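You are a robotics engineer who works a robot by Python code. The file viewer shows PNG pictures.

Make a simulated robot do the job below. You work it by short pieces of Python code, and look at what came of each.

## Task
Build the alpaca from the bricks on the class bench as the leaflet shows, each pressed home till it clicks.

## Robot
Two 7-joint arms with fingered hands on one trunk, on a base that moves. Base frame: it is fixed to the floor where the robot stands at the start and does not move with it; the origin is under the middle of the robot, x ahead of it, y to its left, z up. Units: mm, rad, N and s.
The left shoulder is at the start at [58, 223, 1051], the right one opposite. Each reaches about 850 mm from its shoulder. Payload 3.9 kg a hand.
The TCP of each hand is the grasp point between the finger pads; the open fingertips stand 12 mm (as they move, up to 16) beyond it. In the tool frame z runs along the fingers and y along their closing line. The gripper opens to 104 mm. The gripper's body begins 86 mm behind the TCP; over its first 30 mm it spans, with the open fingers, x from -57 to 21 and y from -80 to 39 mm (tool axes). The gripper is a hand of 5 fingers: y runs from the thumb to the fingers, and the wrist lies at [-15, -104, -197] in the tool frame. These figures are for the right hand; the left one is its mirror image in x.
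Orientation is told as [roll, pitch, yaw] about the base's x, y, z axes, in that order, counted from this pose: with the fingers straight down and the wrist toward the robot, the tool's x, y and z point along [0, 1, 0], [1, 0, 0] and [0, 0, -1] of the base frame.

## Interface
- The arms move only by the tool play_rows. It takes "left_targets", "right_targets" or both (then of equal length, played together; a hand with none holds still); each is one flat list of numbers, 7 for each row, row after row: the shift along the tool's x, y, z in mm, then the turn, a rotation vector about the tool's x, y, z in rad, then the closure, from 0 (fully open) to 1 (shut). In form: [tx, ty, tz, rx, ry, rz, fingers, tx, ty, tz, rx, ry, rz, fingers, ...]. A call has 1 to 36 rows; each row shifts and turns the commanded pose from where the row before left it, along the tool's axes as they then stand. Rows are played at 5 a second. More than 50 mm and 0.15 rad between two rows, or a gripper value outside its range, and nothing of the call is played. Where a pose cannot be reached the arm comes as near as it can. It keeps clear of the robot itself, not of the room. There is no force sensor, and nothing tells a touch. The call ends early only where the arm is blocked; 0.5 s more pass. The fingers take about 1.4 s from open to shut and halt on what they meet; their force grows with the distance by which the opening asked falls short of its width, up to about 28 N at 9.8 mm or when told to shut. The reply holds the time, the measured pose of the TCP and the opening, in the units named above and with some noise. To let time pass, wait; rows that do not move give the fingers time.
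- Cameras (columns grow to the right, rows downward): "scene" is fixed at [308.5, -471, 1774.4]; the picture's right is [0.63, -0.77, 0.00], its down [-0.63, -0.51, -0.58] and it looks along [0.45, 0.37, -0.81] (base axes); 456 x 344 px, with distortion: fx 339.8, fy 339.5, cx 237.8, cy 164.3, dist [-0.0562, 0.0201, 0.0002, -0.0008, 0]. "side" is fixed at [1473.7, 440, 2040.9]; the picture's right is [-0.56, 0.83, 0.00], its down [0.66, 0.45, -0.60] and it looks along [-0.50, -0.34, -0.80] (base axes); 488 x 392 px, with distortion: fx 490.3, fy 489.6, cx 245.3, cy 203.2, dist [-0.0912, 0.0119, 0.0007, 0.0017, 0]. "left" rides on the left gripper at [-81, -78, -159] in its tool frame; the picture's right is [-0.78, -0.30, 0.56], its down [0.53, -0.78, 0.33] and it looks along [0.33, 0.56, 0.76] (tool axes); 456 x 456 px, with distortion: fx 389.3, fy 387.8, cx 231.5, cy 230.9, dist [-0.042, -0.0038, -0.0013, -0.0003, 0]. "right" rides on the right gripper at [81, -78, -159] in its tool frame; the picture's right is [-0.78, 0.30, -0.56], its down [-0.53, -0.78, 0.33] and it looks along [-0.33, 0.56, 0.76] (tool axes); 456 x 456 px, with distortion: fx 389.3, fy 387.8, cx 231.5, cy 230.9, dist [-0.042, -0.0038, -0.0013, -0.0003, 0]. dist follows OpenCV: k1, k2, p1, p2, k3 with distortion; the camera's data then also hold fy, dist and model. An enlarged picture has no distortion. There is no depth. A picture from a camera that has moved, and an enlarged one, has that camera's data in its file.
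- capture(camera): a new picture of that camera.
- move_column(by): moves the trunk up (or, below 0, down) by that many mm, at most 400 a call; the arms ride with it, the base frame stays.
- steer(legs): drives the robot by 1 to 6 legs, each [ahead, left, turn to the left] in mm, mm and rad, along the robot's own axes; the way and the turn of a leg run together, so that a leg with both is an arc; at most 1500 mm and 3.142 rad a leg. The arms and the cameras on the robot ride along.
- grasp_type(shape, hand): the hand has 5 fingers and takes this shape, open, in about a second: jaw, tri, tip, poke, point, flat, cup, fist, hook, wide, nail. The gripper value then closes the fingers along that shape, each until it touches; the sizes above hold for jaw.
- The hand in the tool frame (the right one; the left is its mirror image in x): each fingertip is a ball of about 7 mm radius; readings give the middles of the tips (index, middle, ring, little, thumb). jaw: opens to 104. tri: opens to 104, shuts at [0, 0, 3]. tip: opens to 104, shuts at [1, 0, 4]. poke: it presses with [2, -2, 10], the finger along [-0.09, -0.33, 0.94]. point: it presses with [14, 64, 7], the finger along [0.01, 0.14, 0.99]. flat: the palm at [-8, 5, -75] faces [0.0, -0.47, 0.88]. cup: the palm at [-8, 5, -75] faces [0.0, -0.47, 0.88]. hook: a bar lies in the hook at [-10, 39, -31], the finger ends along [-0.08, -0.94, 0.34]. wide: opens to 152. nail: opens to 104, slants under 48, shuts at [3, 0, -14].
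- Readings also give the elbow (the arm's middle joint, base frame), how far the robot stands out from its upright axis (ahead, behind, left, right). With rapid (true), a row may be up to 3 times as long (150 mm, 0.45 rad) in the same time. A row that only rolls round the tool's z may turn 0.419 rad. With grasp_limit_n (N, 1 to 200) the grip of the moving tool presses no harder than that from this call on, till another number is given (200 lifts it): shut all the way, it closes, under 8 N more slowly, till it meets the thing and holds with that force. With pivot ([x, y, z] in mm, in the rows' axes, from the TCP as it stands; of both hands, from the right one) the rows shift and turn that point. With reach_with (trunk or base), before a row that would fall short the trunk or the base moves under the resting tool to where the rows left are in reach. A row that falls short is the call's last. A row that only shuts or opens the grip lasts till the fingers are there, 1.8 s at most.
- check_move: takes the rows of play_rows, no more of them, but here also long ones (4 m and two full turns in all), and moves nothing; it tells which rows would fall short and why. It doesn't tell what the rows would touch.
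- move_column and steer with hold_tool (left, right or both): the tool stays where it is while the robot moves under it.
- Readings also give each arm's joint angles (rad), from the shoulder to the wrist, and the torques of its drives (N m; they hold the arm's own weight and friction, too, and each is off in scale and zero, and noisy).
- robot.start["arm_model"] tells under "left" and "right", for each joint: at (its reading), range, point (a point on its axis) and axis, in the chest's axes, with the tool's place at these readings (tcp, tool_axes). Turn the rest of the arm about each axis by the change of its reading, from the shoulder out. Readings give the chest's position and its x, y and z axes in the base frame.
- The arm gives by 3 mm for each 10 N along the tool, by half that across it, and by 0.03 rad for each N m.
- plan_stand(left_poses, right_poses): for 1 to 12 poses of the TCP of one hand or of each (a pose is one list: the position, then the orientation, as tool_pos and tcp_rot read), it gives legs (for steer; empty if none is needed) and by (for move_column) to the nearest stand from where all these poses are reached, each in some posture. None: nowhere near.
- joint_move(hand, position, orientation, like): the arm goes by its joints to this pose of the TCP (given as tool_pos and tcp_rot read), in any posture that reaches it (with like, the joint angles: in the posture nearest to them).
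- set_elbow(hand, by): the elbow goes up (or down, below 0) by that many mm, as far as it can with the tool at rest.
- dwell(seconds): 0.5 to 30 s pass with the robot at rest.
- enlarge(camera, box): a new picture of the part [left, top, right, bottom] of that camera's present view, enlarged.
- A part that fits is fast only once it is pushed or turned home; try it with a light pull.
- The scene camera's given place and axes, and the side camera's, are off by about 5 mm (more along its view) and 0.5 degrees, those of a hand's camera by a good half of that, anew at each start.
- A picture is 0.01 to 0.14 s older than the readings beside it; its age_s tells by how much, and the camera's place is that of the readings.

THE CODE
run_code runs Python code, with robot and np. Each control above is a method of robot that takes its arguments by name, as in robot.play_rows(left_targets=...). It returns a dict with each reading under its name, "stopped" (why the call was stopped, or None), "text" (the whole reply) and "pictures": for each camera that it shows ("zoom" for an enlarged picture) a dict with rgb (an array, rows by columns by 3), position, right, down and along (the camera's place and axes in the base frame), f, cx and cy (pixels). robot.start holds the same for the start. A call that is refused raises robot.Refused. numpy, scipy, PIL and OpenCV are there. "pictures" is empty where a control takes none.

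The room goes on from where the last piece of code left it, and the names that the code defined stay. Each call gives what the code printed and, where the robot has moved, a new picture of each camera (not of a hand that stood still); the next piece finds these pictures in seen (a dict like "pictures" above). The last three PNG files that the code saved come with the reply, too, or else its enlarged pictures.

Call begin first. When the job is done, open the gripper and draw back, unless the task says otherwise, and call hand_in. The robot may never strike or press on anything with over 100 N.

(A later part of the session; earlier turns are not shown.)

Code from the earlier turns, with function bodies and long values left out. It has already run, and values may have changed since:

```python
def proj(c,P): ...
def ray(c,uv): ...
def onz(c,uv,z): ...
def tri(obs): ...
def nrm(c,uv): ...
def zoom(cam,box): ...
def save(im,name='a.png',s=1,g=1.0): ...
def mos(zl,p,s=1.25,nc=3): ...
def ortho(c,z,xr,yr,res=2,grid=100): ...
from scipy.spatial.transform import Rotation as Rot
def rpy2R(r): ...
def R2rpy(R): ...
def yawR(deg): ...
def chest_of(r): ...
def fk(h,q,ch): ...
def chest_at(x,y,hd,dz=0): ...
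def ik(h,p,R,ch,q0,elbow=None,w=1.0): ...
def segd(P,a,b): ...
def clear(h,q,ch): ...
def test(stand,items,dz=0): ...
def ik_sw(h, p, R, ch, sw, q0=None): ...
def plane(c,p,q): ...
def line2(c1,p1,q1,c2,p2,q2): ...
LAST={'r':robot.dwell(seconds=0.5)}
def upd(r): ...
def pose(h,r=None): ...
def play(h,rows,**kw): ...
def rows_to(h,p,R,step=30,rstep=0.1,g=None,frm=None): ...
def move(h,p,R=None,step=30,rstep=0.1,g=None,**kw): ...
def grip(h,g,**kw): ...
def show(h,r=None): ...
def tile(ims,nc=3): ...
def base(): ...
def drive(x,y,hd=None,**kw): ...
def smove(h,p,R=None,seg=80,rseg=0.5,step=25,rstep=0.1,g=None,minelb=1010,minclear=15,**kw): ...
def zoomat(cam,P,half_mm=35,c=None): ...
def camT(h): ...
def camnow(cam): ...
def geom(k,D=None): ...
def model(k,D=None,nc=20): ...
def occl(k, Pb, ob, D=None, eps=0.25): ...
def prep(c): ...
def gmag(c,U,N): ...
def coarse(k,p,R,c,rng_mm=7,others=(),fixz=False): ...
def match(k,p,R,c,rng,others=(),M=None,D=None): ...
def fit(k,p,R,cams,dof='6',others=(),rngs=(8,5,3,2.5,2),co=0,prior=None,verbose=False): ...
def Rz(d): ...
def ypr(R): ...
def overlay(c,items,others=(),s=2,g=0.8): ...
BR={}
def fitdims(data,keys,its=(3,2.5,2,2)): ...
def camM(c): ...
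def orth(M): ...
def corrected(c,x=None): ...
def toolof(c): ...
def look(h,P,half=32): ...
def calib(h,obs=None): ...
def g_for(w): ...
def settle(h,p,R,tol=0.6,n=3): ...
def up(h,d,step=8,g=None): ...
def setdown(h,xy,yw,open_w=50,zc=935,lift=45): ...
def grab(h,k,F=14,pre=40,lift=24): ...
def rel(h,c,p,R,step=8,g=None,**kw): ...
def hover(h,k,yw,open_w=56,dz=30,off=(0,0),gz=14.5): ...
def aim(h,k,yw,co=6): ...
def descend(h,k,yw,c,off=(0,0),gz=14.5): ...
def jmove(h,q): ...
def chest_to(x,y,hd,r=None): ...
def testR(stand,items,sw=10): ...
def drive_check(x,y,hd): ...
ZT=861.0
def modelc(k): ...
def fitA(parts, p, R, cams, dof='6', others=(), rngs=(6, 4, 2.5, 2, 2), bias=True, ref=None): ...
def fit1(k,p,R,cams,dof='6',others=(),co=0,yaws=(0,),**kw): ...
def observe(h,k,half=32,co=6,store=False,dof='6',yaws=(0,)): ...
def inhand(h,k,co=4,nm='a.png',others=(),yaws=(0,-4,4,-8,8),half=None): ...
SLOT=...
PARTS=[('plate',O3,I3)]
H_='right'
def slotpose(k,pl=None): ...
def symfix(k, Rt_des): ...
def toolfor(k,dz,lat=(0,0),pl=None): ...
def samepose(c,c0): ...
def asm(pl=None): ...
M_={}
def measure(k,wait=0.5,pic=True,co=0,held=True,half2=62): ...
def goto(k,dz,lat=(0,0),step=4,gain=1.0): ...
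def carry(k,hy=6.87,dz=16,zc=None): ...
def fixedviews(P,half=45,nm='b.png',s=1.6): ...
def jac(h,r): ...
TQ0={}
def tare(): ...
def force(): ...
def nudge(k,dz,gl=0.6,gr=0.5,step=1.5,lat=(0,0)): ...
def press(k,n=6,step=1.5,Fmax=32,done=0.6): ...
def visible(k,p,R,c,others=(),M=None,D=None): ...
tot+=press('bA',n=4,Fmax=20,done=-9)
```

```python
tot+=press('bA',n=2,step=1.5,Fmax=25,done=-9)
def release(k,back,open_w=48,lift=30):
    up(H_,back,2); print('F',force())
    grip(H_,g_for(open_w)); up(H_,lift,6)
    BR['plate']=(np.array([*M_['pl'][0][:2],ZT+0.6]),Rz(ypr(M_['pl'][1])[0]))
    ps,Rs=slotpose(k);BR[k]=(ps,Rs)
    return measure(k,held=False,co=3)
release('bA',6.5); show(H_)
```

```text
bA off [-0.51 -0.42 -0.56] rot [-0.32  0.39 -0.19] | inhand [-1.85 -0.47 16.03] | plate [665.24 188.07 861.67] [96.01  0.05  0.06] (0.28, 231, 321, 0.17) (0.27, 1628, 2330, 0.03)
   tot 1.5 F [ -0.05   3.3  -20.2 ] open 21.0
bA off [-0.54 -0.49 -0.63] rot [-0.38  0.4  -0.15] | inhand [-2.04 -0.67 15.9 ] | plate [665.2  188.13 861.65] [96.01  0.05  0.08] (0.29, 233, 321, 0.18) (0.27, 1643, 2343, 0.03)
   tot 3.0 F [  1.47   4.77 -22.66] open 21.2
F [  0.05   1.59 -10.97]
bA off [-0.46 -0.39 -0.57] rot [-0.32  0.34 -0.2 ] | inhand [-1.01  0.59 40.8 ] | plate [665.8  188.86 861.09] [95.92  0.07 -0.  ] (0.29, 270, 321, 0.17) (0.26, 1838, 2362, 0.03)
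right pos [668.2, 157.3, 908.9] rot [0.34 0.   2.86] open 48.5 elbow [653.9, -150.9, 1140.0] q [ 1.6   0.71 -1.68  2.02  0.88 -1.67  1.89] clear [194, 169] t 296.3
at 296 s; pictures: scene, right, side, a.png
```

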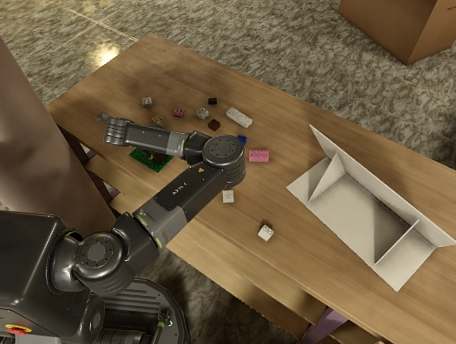

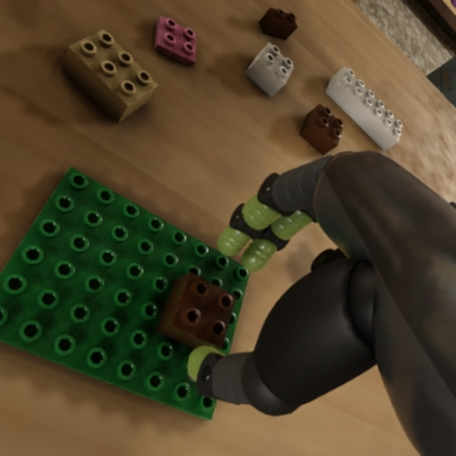

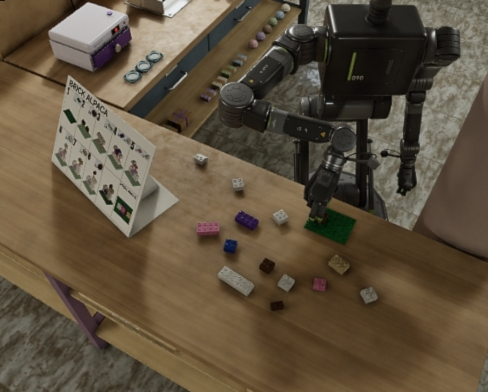

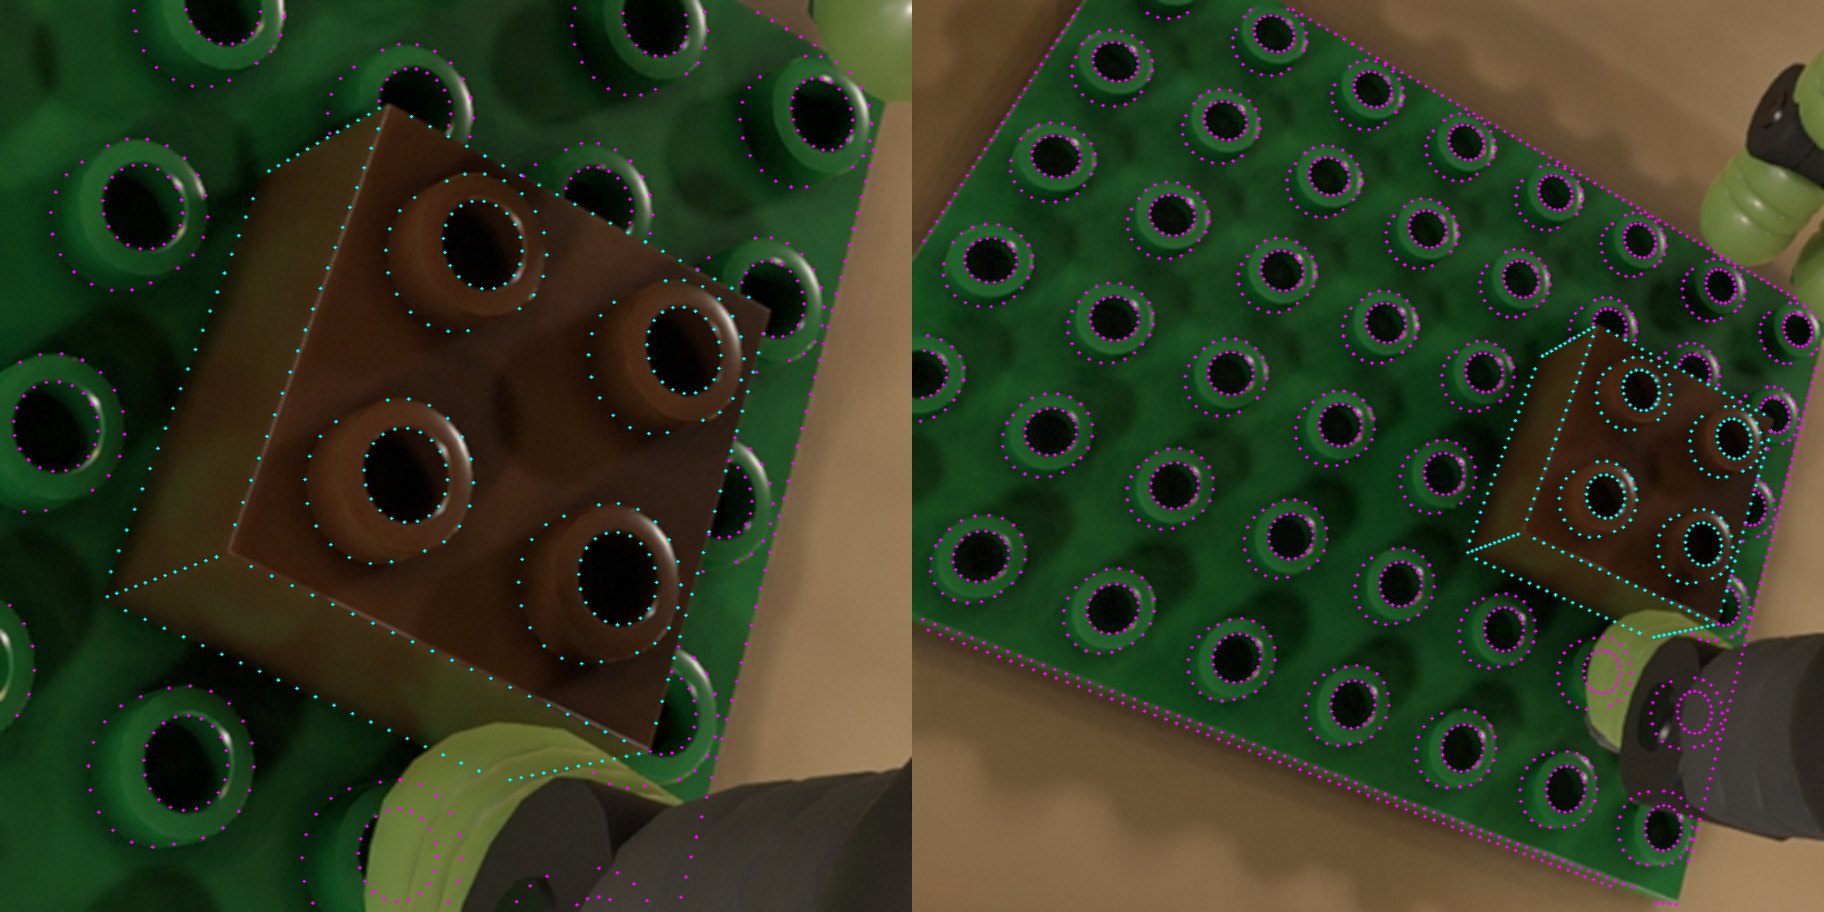

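```python
def commit(k):
    x,z,a=SLOT[k];PARTS.append((k,np.array([x,0,z],float),Rz(a)))
def fetch(k,yw,F=200,gz=17.5,open_w=56,pre=40,off=(0,0),zc=None):
    p0,_=pose(H_);top=max(pw[2]+geom(kk)[2]+4.5 for kk,pw,Rw in asm());zc=zc or max(top+32,925)
    if p0[2]<zc: up(H_,zc-p0[2],15)
    p=BR[k][0];smove(H_,[p[0]+off[0],p[1]+off[1],max(zc,p0[2])],yawR(yw),g=g_for(open_w))
    yw,c=hover(H_,k,yw,open_w=open_w,gz=gz,off=off);descend(H_,k,yw,c,gz=gz,off=off)
    return grab(H_,k,F=F,pre=pre)
def align(k,dz=7,lat=(0,0),n=8,tol=0.35,rtol=0.6):
    for i in range(n):
        d=M_['d']-[lat[0],lat[1],dz]
        if np.hypot(d[0],d[1])<tol and abs(d[2])<0.8 and abs(M_['rv']).max()<rtol: return True
        nudge(k,-d[2],0.85 if i else 1,0.75 if i else 1,step=3,lat=lat);measure(k,pic=False)
    return False
commit('bA')
fetch('bB',0)
carry('bB'); measure('bB',co=3)
print(align('bB',7,(-0.4,-0.4))); measure('bB')
```

```text
bB [889.79 113.88 861.15] [90.61  0.    0.  ] (0.31, 280, 320, 0.2)
  bB [890.04 113.14 861.14] [90.66  0.    0.  ] (0.32, 243, 320, 0.19)
 rest [-1.99 -0.59 -3.92]
right pos [891.1, 112.9, 878.9] rot [ 0.11 -0.06  0.57] open 54.4 elbow [651.6, -170.8, 1124.8] q [ 1.55  0.76 -1.67  1.31  0.92 -1.19  1.33] clear [187, 350] t 304.0
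opening 22.7 [[8.5, 19.5, 4.4], [-8.8, 19.8, 3.3], [-24.9, -7.4, -62.1], [-35.6, -6.7, -68.4], [0.2, -20.7, 1.7]]
 held bB tool [-0.57  0.45 16.36] world [890.45 113.25 884.68] [91.44  2.03  0.2 ] (0.23, 232, 320, 0.17)
right pos [660.3, 219.9, 901.9] rot [ 2.35 -0.52  5.27] open 21.5 elbow [651.7, -95.6, 1132.2] q [ 1.59  0.55 -1.68  1.88  0.86 -1.62  1.89] clear [217, 119] t 314.4
bB off [ 0.61  1.26 17.38] rot [-0.38 -1.67  0.43] | inhand [ 0.3  -0.15 16.44] | plate [664.65 188.65 861.21] [95.86  0.04  0.02] (0.3, 232, 320, 0.17) (0.31, 1192, 2141, 0.05)
bB off [-0.49 -0.58  7.48] rot [ 0.03 -0.18  0.18] | inhand [ 0.38 -0.2  16.33] | plate [664.43 189.32 862.12] [95.87 -0.08  0.01] (0.27, 239, 320, 0.16) (0.3, 1109, 2165, 0.05)
True
bB off [-0.51 -0.6   7.55] rot [ 0.08 -0.21  0.17] | inhand [ 0.4  -0.21 16.31] | plate [664.48 189.24 862.09] [95.86 -0.05 -0.02] (0.27, 229, 320, 0.16) (0.31, 1113, 2163, 0.05)
at 317 s; pictures: scene, right, side, a.png
```

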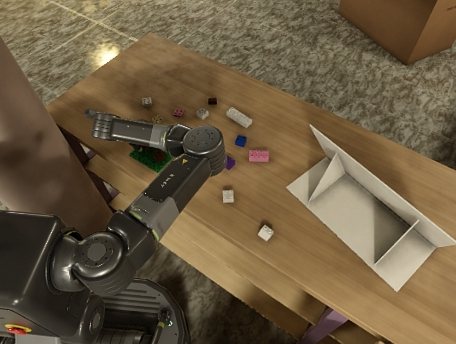

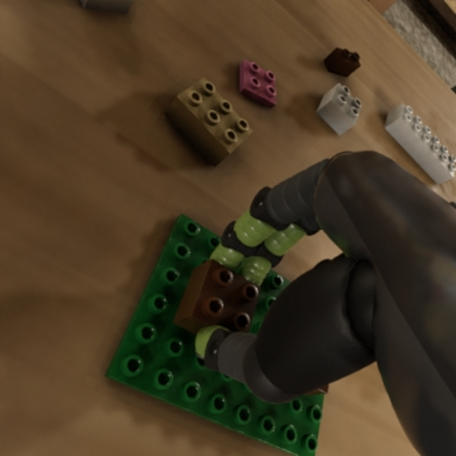

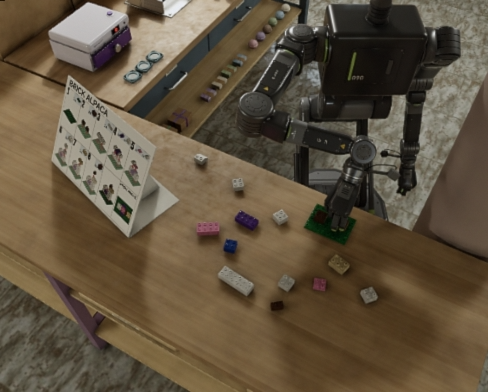

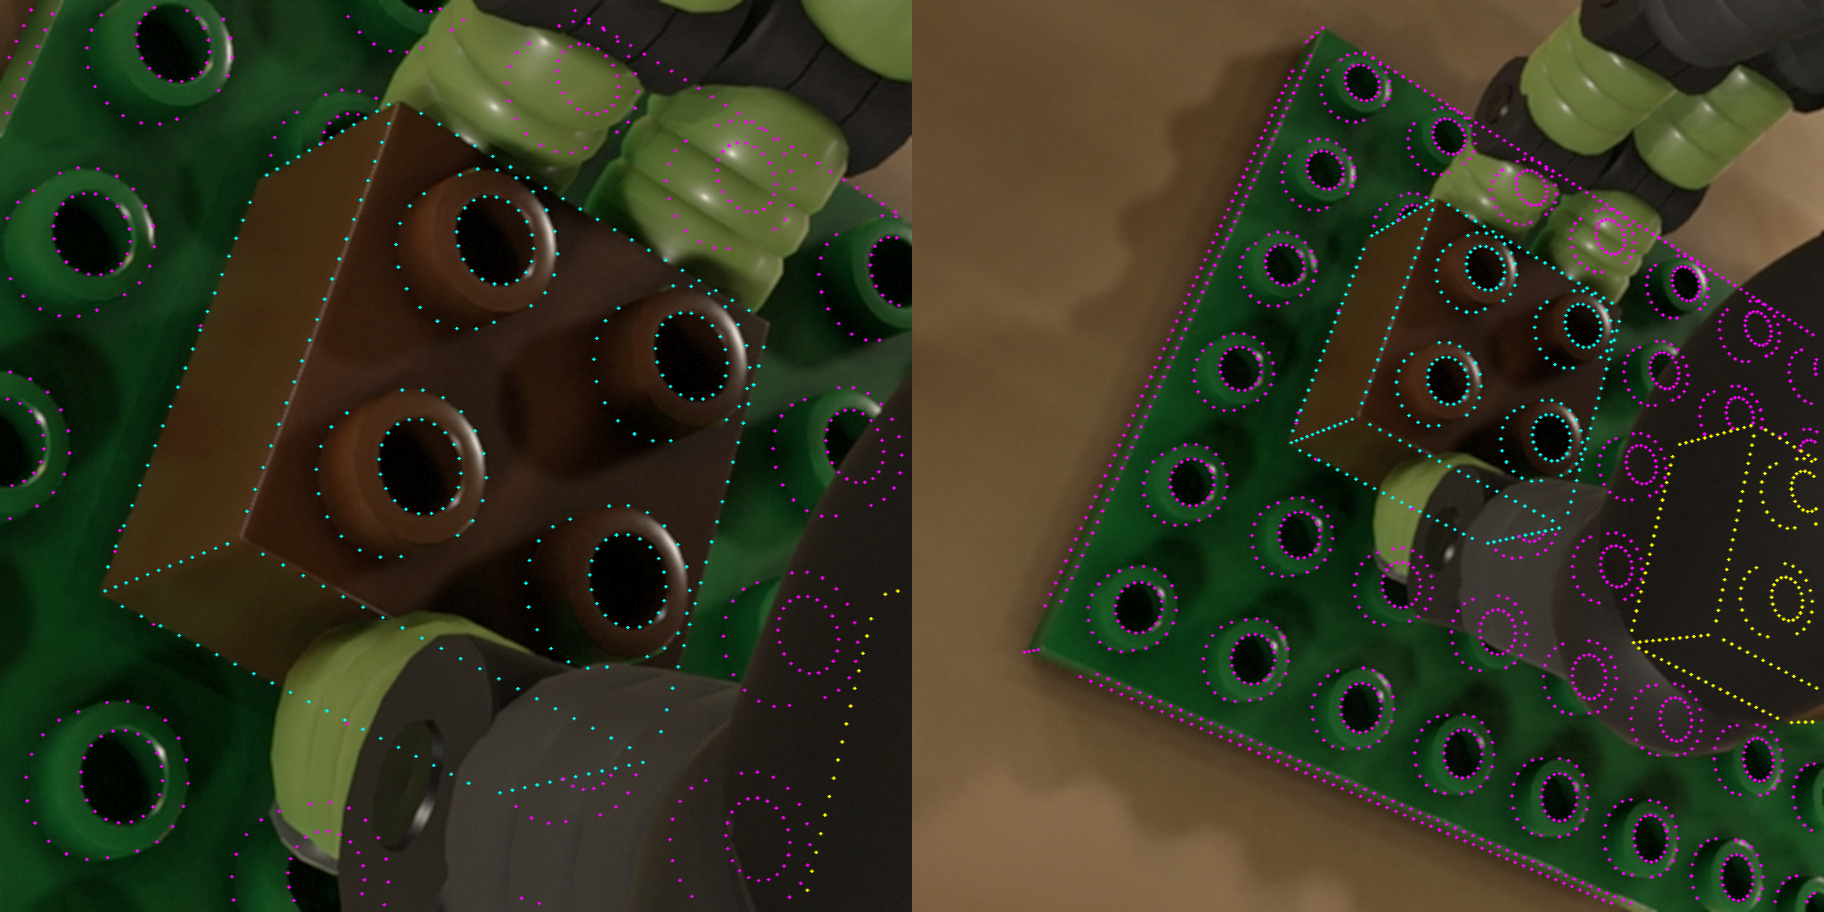

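```python
def enter(k,lat=(0,0),n=9,zin=3.2):
    tare()
    for i in range(n):
        d=M_['d'];e=np.hypot(d[0]-lat[0],d[1]-lat[1]);bad=e>0.8 or abs(M_['rv']).max()>1.6
        nudge(k,0 if (bad and d[2]>4.6) else -1.3,0.7,0.6,lat=lat);d,rv=measure(k,pic=False);F=force();print('   F',F)
        if d[2]<zin: return True
        if F[2]<-6: return False
    return False
def presshome(k,Fend=22,n=14,step=1.6,zok=0.5):
    tot=0;zs=[]
    for i in range(n):
        nudge(k,-step,0,0);tot+=step;d,rv=measure(k,pic=False);F=force();zs.append(d[2]);print('   tot %.1f'%tot,'F',F,'open',LAST['r'][H_+'_opening'])
        if abs(rv[:2]).max()>5 or -F[2]>Fend: break
    it=[(k,*M_['b'])]+asm(M_['pl']);save(tile([overlay(M_['c1'],it),overlay(M_['c2'],it)],2),'a.png')
    return d[2]<zok and abs(rv[:2]).max()<1,-F[2]
ok=enter('bB',(-0.45,-0.4)); print(ok)
if ok: print(presshome('bB'))
```

```text
bB off [-0.86  0.17  6.31] rot [ 0.09 -0.2   0.21] | inhand [ 0.4  -0.2  16.33] | plate [664.56 190.01 861.49] [95.92  0.07 -0.04] (0.25, 239, 320, 0.16) (0.32, 1099, 2142, 0.05)
   F [-0.1  -0.19  0.09]
bB off [ 0.13 -1.3   5.11] rot [ 0.07 -0.2   0.17] | inhand [ 0.39 -0.2  16.33] | plate [665.55 189.1  863.04] [95.98  0.09 -0.1 ] (0.26, 231, 320, 0.16) (0.3, 1083, 2158, 0.05)
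   F [-0.2  -0.02  0.28]
bB off [-0.56 -0.42  5.03] rot [ 0.19  0.5  -0.24] | inhand [ 0.35 -0.18 16.36] | plate [663.94 189.9  861.47] [95.87  0.09 -0.11] (0.25, 236, 320, 0.16) (0.33, 1105, 2197, 0.05)
   F [-0.03 -0.06  0.09]
bB off [-0.71  0.03  3.8 ] rot [-0.29  0.17  0.25] | inhand [ 0.35 -0.14 16.41] | plate [664.73 189.   861.95] [95.86  0.15 -0.09] (0.26, 236, 320, 0.16) (0.32, 1065, 2159, 0.05)
   F [-0.08 -0.24  0.15]
bB off [-0.44 -0.42  3.  ] rot [-0.21  0.03 -0.1 ] | inhand [-0.01 -0.15 16.25] | plate [664.61 187.86 860.95] [95.43  0.08 -0.03] (0.25, 232, 320, 0.16) (0.33, 1062, 2203, 0.05)
   F [-0.06  0.04 -0.18]
True
bB off [-0.44 -0.43  2.87] rot [-0.31  0.56 -0.05] | inhand [-0.2  -0.13 16.12] | plate [664.53 188.01 860.85] [95.38  0.07 -0.02] (0.25, 238, 320, 0.16) (0.33, 1085, 2233, 0.05)
   tot 1.6 F [ 0.17  0.78 -2.95] open 21.5
bB off [-0.49 -0.44  2.44] rot [-0.13  0.61 -0.02] | inhand [-0.26 -0.19 15.95] | plate [665.04 188.58 861.89] [95.38  0.02 -0.12] (0.26, 244, 320, 0.16) (0.35, 1069, 2217, 0.05)
   tot 3.2 F [-0.61  0.62 -4.45] open 21.7
bB off [-0.43 -0.36  2.52] rot [-0.08  0.76 -0.07] | inhand [-0.33 -0.24 15.76] | plate [665.1  188.58 861.82] [95.39  0.05 -0.12] (0.23, 242, 320, 0.16) (0.33, 1079, 2222, 0.05)
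   tot 4.8 F [ 0.33  1.32 -5.88] open 21.7
bB off [-0.43 -0.39  2.24] rot [-0.3   1.21  0.02] | inhand [-0.49 -0.14 15.59] | plate [664.51 189.46 861.92] [95.45  0.06 -0.08] (0.25, 245, 320, 0.16) (0.34, 1074, 2240, 0.05)
   tot 6.4 F [-0.6   0.96 -9.28] open 22.2
bB off [-0.54 -0.42  0.72] rot [-0.36  1.33 -0.02] | inhand [-0.85  0.01 15.66] | plate [665.07 188.41 862.85] [95.43  0.06 -0.08] (0.25, 236, 320, 0.16) (0.34, 1062, 2225, 0.05)
   tot 8.0 F [-0.82  0.31 -8.61] open 22.2
bB off [-0.48 -0.39 -0.41] rot [-0.29  0.89 -0.04] | inhand [-0.75 -0.06 15.51] | plate [664.13 188.18 863.24] [95.42 -0.   -0.1 ] (0.28, 234, 320, 0.17) (0.33, 1089, 2247, 0.05)
   tot 9.6 F [-0.78  0.48 -9.  ] open 22.2
bB off [-0.56 -0.48 -0.66] rot [-0.22  0.4  -0.06] | inhand [-0.75 -0.11 15.42] | plate [664.87 187.69 861.87] [95.41  0.13 -0.07] (0.29, 236, 320, 0.17) (0.35, 1075, 2242, 0.05)
   tot 11.2 F [  0.64   0.38 -12.72] open 22.4
bB off [-0.53 -0.48 -0.62] rot [-0.29  0.43  0.03] | inhand [-0.88 -0.15 15.17] | plate [664.8  187.82 861.83] [95.42  0.12 -0.04] (0.26, 243, 320, 0.16) (0.34, 1083, 2269, 0.05)
   tot 12.8 F [  0.59   2.43 -15.04] open 22.4
bB off [-0.53 -0.51 -0.68] rot [-0.31  0.37  0.04] | inhand [-1.   -0.3  14.99] | plate [664.46 189.77 861.46] [95.43  0.04 -0.01] (0.28, 238, 320, 0.16) (0.35, 1080, 2268, 0.05)
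   tot 14.4 F [  2.51   4.69 -17.55] open 22.4
bB off [-0.53 -0.47 -0.67] rot [-0.25  0.36 -0.01] | inhand [-1.05 -0.52 14.82] | plate [665.34 188.8  860.9 ] [95.41  0.04 -0.08] (0.29, 234, 320, 0.16) (0.35, 1103, 2276, 0.05)
   tot 16.0 F [  3.92   4.68 -20.91] open 22.4
bB off [-0.59 -0.54 -0.79] rot [-0.25  0.37 -0.02] | inhand [-1.11 -0.47 14.76] | plate [664.41 188.94 860.92] [95.34  0.12 -0.02] (0.33, 235, 320, 0.17) (0.33, 1101, 2277, 0.05)
   tot 17.6 F [  2.62   3.78 -24.03] open 22.5
(np.True_, np.float64(24.027156032443173))
at 334 s; pictures: scene, right, side, a.png
```

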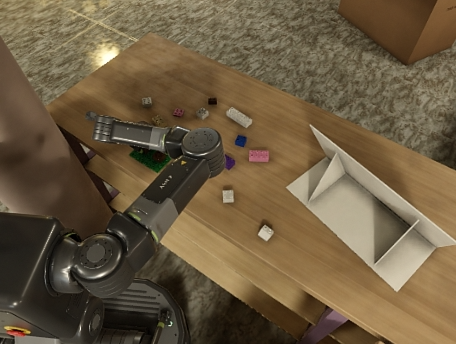

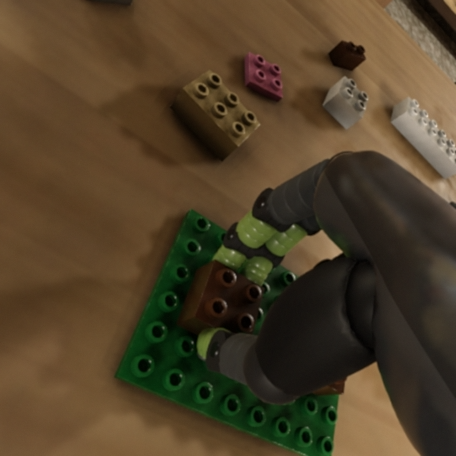

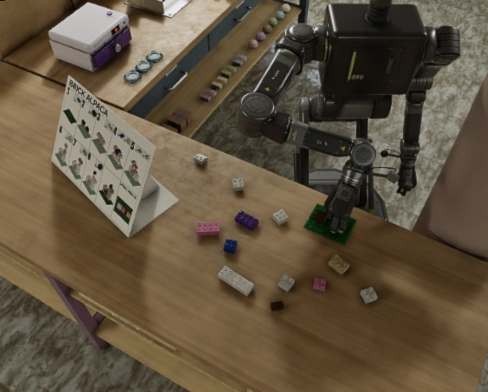

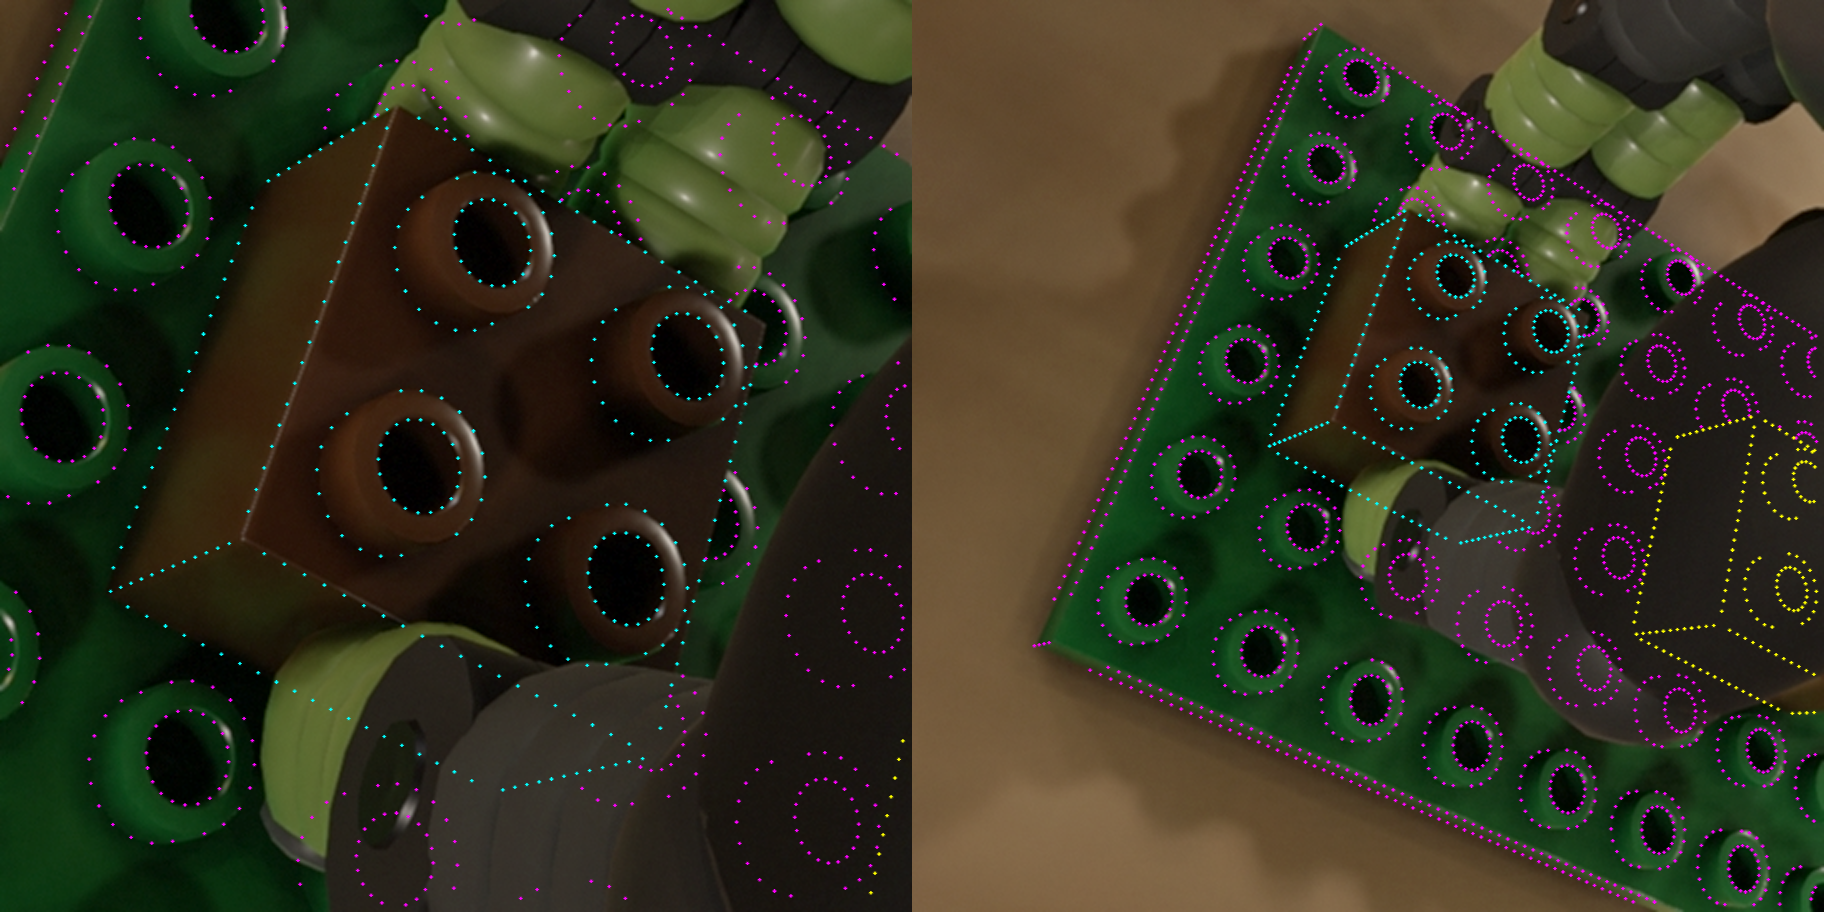

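```python
release('bB',11); commit('bB')
fetch('long',-1.6)
carry('long',hy=5.4); measure('long',co=3)
print(align('long',7,(-0.2,-0.2),rtol=0.45)); measure('long')
```

```text
F [-1.18 -0.34 -5.22]
bB off [-0.58 -0.49 -0.78] rot [-0.32  0.52 -0.05] | inhand [-0.15  2.12 42.11] | plate [665.18 189.12 861.83] [95.27  0.04  0.05] (0.28, 280, 321, 0.18) (0.3, 1435, 2213, 0.05)
  long [975.19  69.13 861.81] [88.21  0.    0.  ] (0.22, 543, 773, 0.1)
  long [975.22  69.29 861.34] [88.22  0.    0.  ] (0.25, 494, 767, 0.12)
 rest [-0.51 -1.51 -2.82]
right pos [975.2, 69.0, 879.3] rot [-0.17 -0.4  -1.66] open 54.3 elbow [652.6, -146.3, 1123.0] q [ 1.53  0.69 -1.65  0.9   1.03 -1.03  1.06] clear [179, 442] t 349.2
opening 22.0 [[9.9, 19.7, 3.9], [-10.2, 19.3, 3.6], [-24.4, -6.4, -61.4], [-35.4, -6.1, -67.3], [-0.1, -21.2, 3.6]]
 held long tool [-0.25  0.38 16.83] world [976.2   68.86 885.86] [88.9   0.36  0.4 ] (0.22, 444, 767, 0.12)
right pos [664.6, 190.1, 920.0] rot [ 0.4  -0.52  4.76] open 22.3 elbow [652.6, -118.6, 1144.2] q [ 1.62  0.62 -1.67  1.95  0.9  -1.67  1.87] clear [206, 140] t 360.0
long off [ 1.7   1.99 15.19] rot [-0.99  0.06  0.02] | inhand [ 0.12 -0.14 16.83] | plate [665.99 189.38 862.28] [95.27  0.15 -0.17] (0.2, 434, 768, 0.12) (0.28, 2014, 2709, 0.04)
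long off [-1.18  0.32  6.81] rot [ 0.    0.08 -0.02] | inhand [ 0.19 -0.18 16.74] | plate [666.75 189.81 862.29] [95.38  0.05 -0.06] (0.2, 429, 768, 0.12) (0.3, 2052, 2877, 0.04)
long off [-0.19  0.81  7.69] rot [-0.03  0.13 -0.04] | inhand [ 0.19 -0.19 16.74] | plate [666.15 188.94 862.85] [95.4   0.   -0.12] (0.19, 423, 768, 0.12) (0.31, 2045, 2874, 0.04)
long off [0.16 0.94 7.5 ] rot [ 0.16 -0.27 -0.04] | inhand [ 0.17 -0.17 16.75] | plate [665.62 188.92 861.65] [95.33  0.03 -0.02] (0.19, 428, 768, 0.12) (0.3, 2095, 2895, 0.04)
long off [-0.42 -0.83  6.28] rot [ 0.08  0.05 -0.21] | inhand [ 0.13 -0.1  16.71] | plate [665.91 189.83 862.04] [95.37  0.05 -0.11] (0.19, 430, 769, 0.12) (0.3, 2018, 2856, 0.04)
long off [-0.3  -0.87  7.16] rot [ 0.03  0.06 -0.2 ] | inhand [ 0.14 -0.11 16.7 ] | plate [666.6  188.74 862.73] [95.29  0.09 -0.12] (0.19, 431, 769, 0.12) (0.29, 2029, 2827, 0.04)
long off [-0.28 -0.89  5.95] rot [0.01 0.05 0.35] | inhand [ 0.1  -0.09 16.71] | plate [666.52 189.91 861.31] [95.26  0.03 -0.14] (0.21, 429, 769, 0.12) (0.3, 2045, 2848, 0.04)
long off [-0.14  0.32  7.95] rot [0.23 0.01 0.3 ] | inhand [-0.08 -0.1  16.62] | plate [665.98 189.48 862.41] [95.36 -0.01 -0.03] (0.2, 425, 769, 0.12) (0.29, 2021, 2858, 0.04)
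long off [-0.07  0.33  6.76] rot [0.22 0.07 0.29] | inhand [-0.11 -0.12 16.63] | plate [666.78 189.71 861.7 ] [95.29 -0.01 -0.08] (0.2, 427, 769, 0.12) (0.3, 2024, 2875, 0.04)
False
long off [-0.07  0.33  6.77] rot [0.22 0.07 0.29] | inhand [-0.11 -0.12 16.63] | plate [666.8  189.72 861.68] [95.29 -0.02 -0.09] (0.21, 433, 769, 0.12) (0.3, 2042, 2875, 0.04)
at 369 s; pictures: scene, right, side, a.png
```

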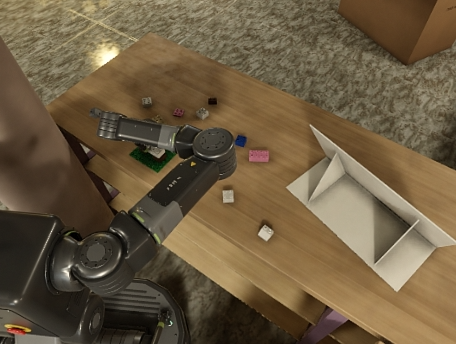

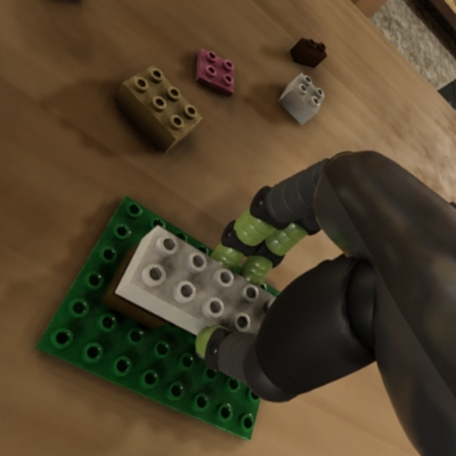

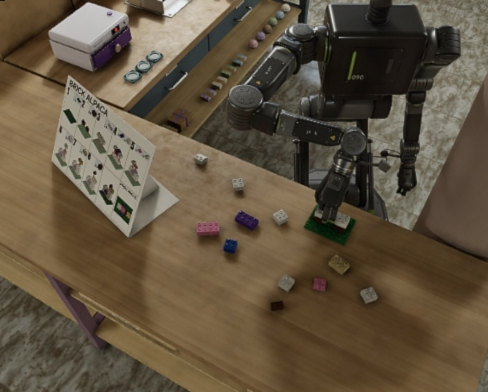

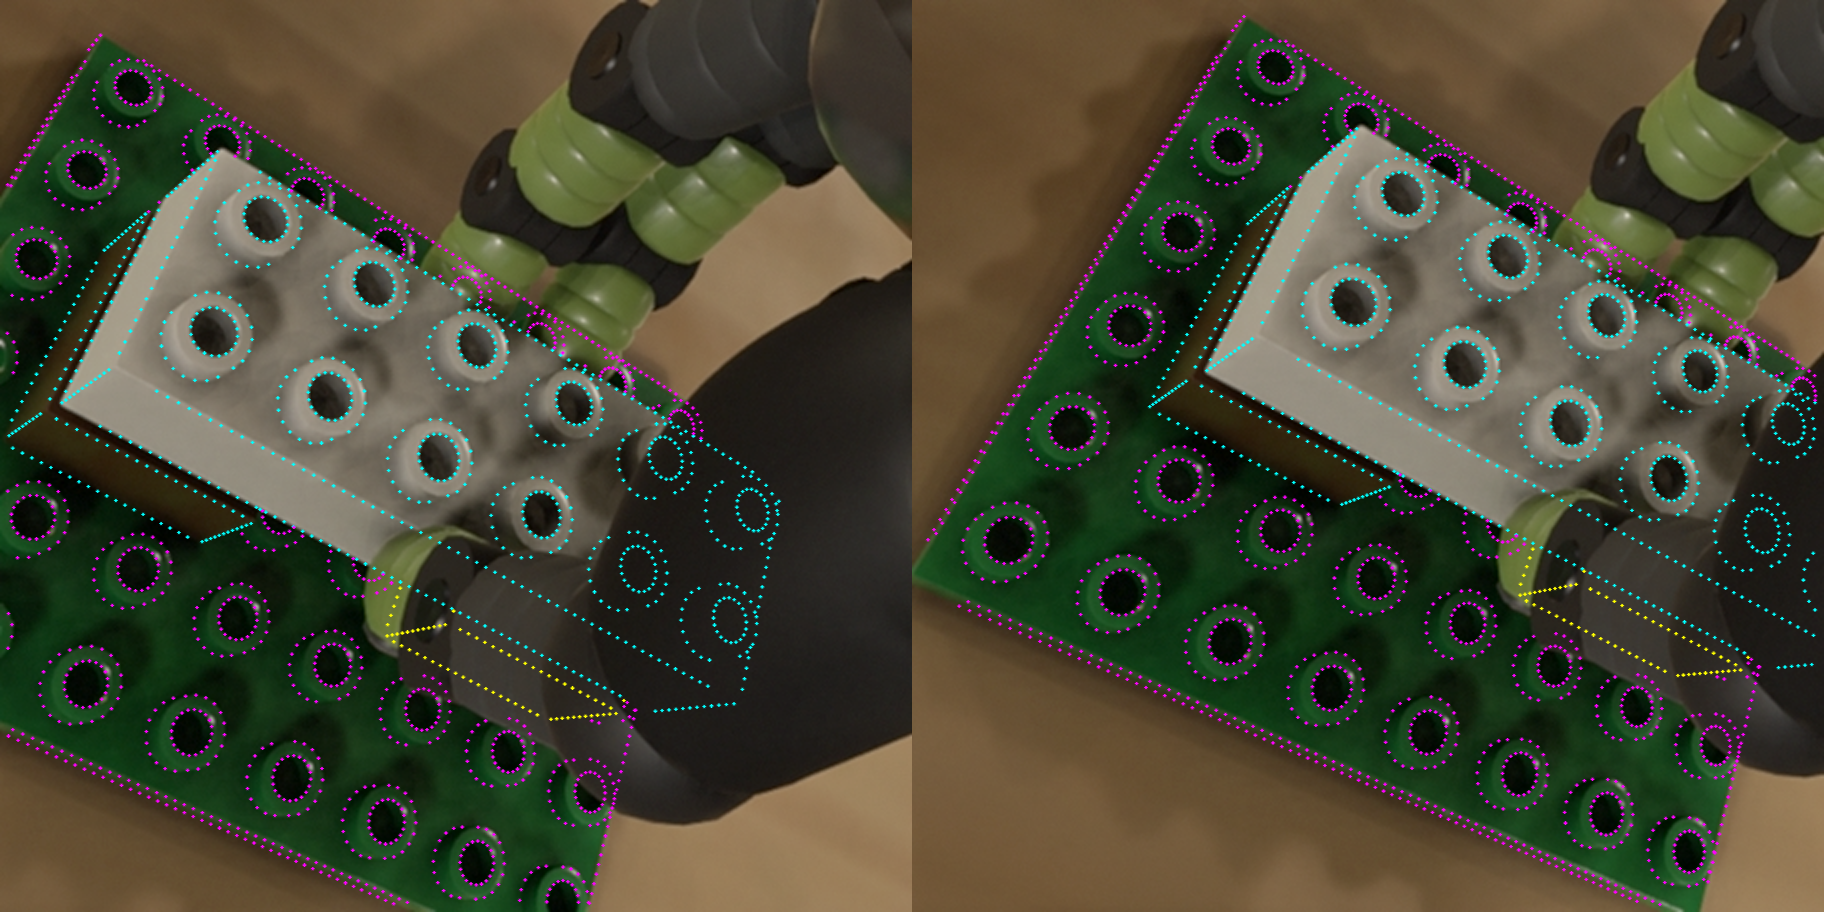

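```python
ok=enter('long',(-0.2,-0.2),zin=3.5); print(ok)
if ok: print(presshome('long',Fend=30,n=16,step=1.8))
```

```text
long off [-0.87 -0.35  5.55] rot [ 0.16  0.01 -0.2 ] | inhand [-0.1  -0.11 16.63] | plate [666.07 189.28 862.36] [95.27  0.1  -0.1 ] (0.19, 436, 769, 0.12) (0.3, 2009, 2865, 0.04)
   F [-0.03  0.04  0.03]
long off [ 0.77 -0.27  4.2 ] rot [ 0.2  -0.34  1.37] | inhand [ 0.18 -0.   16.75] | plate [665.88 188.82 861.75] [95.2   0.17 -0.11] (0.22, 436, 765, 0.12) (0.3, 2103, 2901, 0.04)
   F [-0.12  0.11 -0.09]
long off [ 0.6  -0.03  3.78] rot [-0.01  0.08  0.77] | inhand [ 0.05  0.06 16.71] | plate [665.81 188.87 860.93] [95.25  0.01 -0.15] (0.21, 435, 765, 0.12) (0.31, 2145, 2961, 0.04)
   F [ 0.25 -0.04 -1.53]
long off [-0.25 -0.37  3.16] rot [ 0.11  0.13 -0.08] | inhand [ 0.23  0.06 16.65] | plate [665.92 187.92 861.1 ] [95.66  0.12 -0.03] (0.23, 434, 766, 0.12) (0.31, 2074, 2931, 0.04)
   F [ 0.27 -0.47 -2.63]
True
long off [-0.25 -0.35  3.  ] rot [ 0.19  0.1  -0.09] | inhand [ 0.16  0.03 16.48] | plate [665.96 187.92 861.15] [95.66  0.14 -0.07] (0.22, 433, 766, 0.12) (0.31, 2081, 2955, 0.04)
   tot 1.8 F [ 0.35  0.49 -4.83] open 21.7
long off [-0.24 -0.38  2.77] rot [ 0.04  0.16 -0.08] | inhand [-0.11  0.13 16.23] | plate [664.92 188.28 861.91] [95.64  0.01 -0.1 ] (0.2, 427, 767, 0.12) (0.31, 2075, 2947, 0.04)
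   tot 3.6 F [-0.9   0.27 -8.45] open 22.0
long off [-0.22 -0.34  2.69] rot [-0.01  0.16 -0.1 ] | inhand [-0.24  0.06 15.96] | plate [664.87 188.22 861.87] [95.62  0.02 -0.1 ] (0.2, 433, 767, 0.12) (0.31, 2058, 2935, 0.04)
   tot 5.4 F [ -0.68   1.09 -11.96] open 22.0
long off [-0.21 -0.35  2.64] rot [ 0.13  0.2  -0.12] | inhand [-0.33 -0.15 15.74] | plate [666.93 187.59 861.15] [95.68  0.08 -0.09] (0.21, 425, 767, 0.12) (0.31, 2067, 2954, 0.04)
   tot 7.2 F [  1.05   2.32 -14.07] open 22.1
long off [-0.23 -0.36  2.4 ] rot [ 0.02  0.29 -0.11] | inhand [-1.02 -0.38 15.47] | plate [666.09 188.16 861.41] [95.63  0.04 -0.11] (0.21, 422, 765, 0.12) (0.31, 2084, 2963, 0.04)
   tot 9.0 F [  1.25   2.17 -17.16] open 22.2
long off [-0.23 -0.39  2.26] rot [-0.14  0.25 -0.07] | inhand [-1.07 -0.27 15.41] | plate [666.1  188.2  861.37] [95.63  0.06 -0.12] (0.22, 428, 765, 0.12) (0.31, 2090, 2962, 0.04)
   tot 10.8 F [  0.5    2.38 -18.93] open 22.2
long off [-0.14 -0.31 -0.23] rot [-0.07  0.12 -0.03] | inhand [-1.04 -0.46 15.36] | plate [666.21 187.51 862.26] [95.65  0.16 -0.08] (0.22, 424, 765, 0.12) (0.3, 2127, 3021, 0.04)
   tot 12.6 F [  1.72   2.95 -17.73] open 22.2
long off [-0.2  -0.36 -0.35] rot [-0.14  0.16 -0.05] | inhand [-1.18 -0.4  15.07] | plate [665.77 189.04 863.01] [95.63  0.09 -0.05] (0.2, 427, 765, 0.12) (0.31, 2113, 3020, 0.04)
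   tot 14.4 F [  1.07   3.46 -22.62] open 22.2
long off [-0.19 -0.34 -0.25] rot [-0.14  0.23 -0.06] | inhand [-1.24 -0.55 14.69] | plate [665.73 189.05 862.96] [95.62  0.08 -0.02] (0.2, 421, 765, 0.12) (0.3, 2087, 3013, 0.04)
   tot 16.2 F [  1.4    3.94 -24.32] open 22.3
long off [-0.19 -0.36 -0.36] rot [-0.06  0.11 -0.05] | inhand [-1.63 -0.74 13.78] | plate [666.42 188.45 861.85] [95.66  0.13 -0.17] (0.2, 419, 765, 0.12) (0.31, 2065, 3012, 0.04)
   tot 18.0 F [  1.16   5.52 -26.9 ] open 22.6
long off [-0.21 -0.35 -0.34] rot [-0.01  0.14 -0.06] | inhand [-1.6  -0.71 13.26] | plate [666.36 188.54 861.49] [95.62  0.17 -0.12] (0.22, 416, 765, 0.12) (0.32, 2056, 3009, 0.04)
   tot 19.8 F [  0.46   3.61 -27.16] open 22.6
long off [-0.23 -0.4  -0.39] rot [-0.08  0.17 -0.05] | inhand [-1.72 -0.67 12.12] | plate [665.58 189.58 861.24] [95.64  0.03 -0.08] (0.22, 422, 765, 0.12) (0.32, 2065, 3018, 0.04)
   tot 21.6 F [  0.6    3.3  -27.67] open 22.6
long off [-0.24 -0.42 -0.38] rot [-0.19  0.19 -0.05] | inhand [-2.13 -0.73  9.12] | plate [665.13 189.62 861.9 ] [95.67  0.05 -0.11] (0.23, 411, 764, 0.12) (0.31, 2067, 3042, 0.04)
   tot 23.4 F [  1.24   3.78 -26.51] open 22.7
long off [-0.29 -0.48 -0.48] rot [-0.19  0.18 -0.05] | inhand [-2.11 -0.5   8.18] | plate [666.1  189.05 862.98] [95.6   0.06 -0.13] (0.22, 402, 764, 0.13) (0.32, 2045, 3012, 0.04)
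   tot 25.2 F [ -1.27   2.18 -27.81] open 22.7
long off [ -1.88   3.57 -18.65] rot [1.95 1.97 0.17] | inhand [-1.58 -1.53 10.69] | plate [668.69 189.92 862.09] [95.5  -0.22  0.09] (0.77, 75, 539, 0.55) (0.35, 1867, 3692, 0.04)
   tot 27.0 F [-1.68  0.28 -4.5 ] open 20.0
long off [ -2.27   3.76 -20.03] rot [ 2.55  1.85 -1.31] | inhand [-1.85 -2.5  11.93] | plate [666.86 189.75 860.61] [96.61 -0.07 -0.16] (0.67, 81, 525, 0.57) (0.37, 1959, 3923, 0.04)
   tot 28.8 F [ 0.21  1.33 -5.21] open 17.0
(np.False_, np.float64(5.2089055890097224))
at 392 s; pictures: scene, right, side, a.png
```

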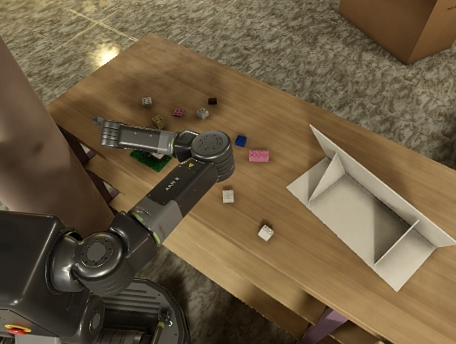

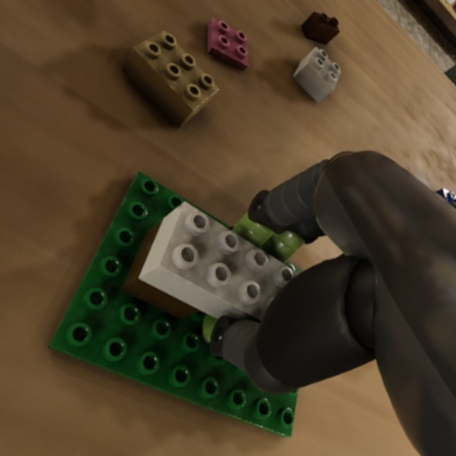

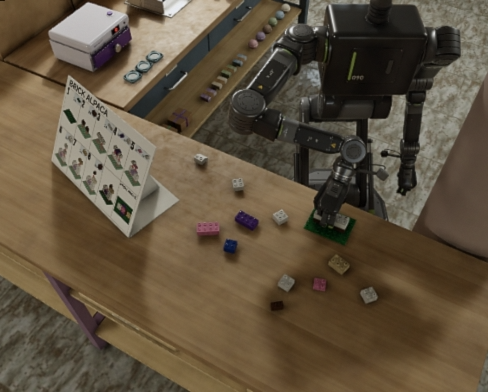

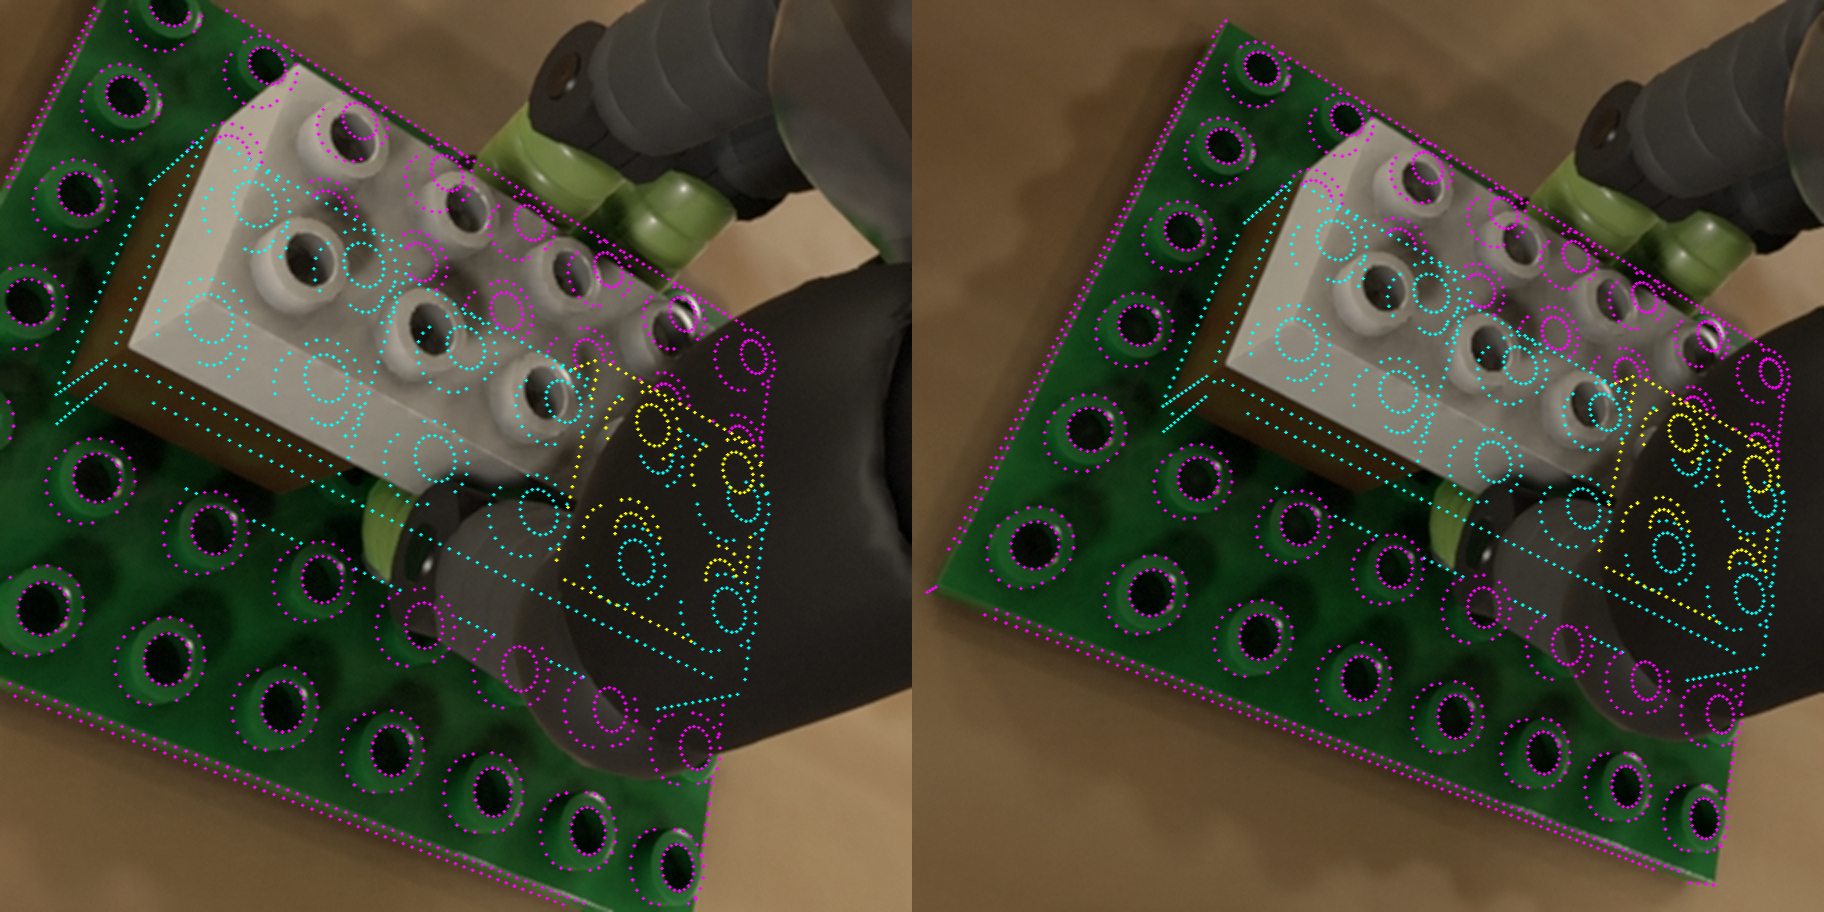

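```python
grip(H_,g_for(30)); print(force(),LAST['r']['right_opening'],LAST['r']['right_fingertips'][:2],LAST['r']['right_fingertips'][4])
up(H_,4,2); grip(H_,g_for(56)); print(force(),LAST['r']['right_opening']); up(H_,54,6)
BR['long']=slotpose('long'); measure('long',held=False,co=3); show(H_)
```

```text
[ 1.96  0.66 -9.29] 38.3 [[8.5, 26.4, 3.6], [-9.5, 26.1, 4.0]] [1.1, -30.4, 3.3]
[-1.49 -0.27 -3.01] 58.2
long off [ 2.71  3.61 -0.82] rot [-2.17 -1.88 -0.17] | inhand [ 2.9   0.46 47.02] | plate [669.5 189.2 863. ] [94.69  0.82  1.22] (0.36, 266, 772, 0.24) (0.69, 1073, 2868, 0.08)
right pos [665.8, 188.6, 935.8] rot [ 0.69 -0.17  3.21] open 56.1 elbow [653.0, -121.4, 1151.9] q [ 1.65  0.62 -1.65  1.95  0.94 -1.7   1.87] clear [205, 143] t 398.7
at 399 s; pictures: scene, right, side, a.png
```

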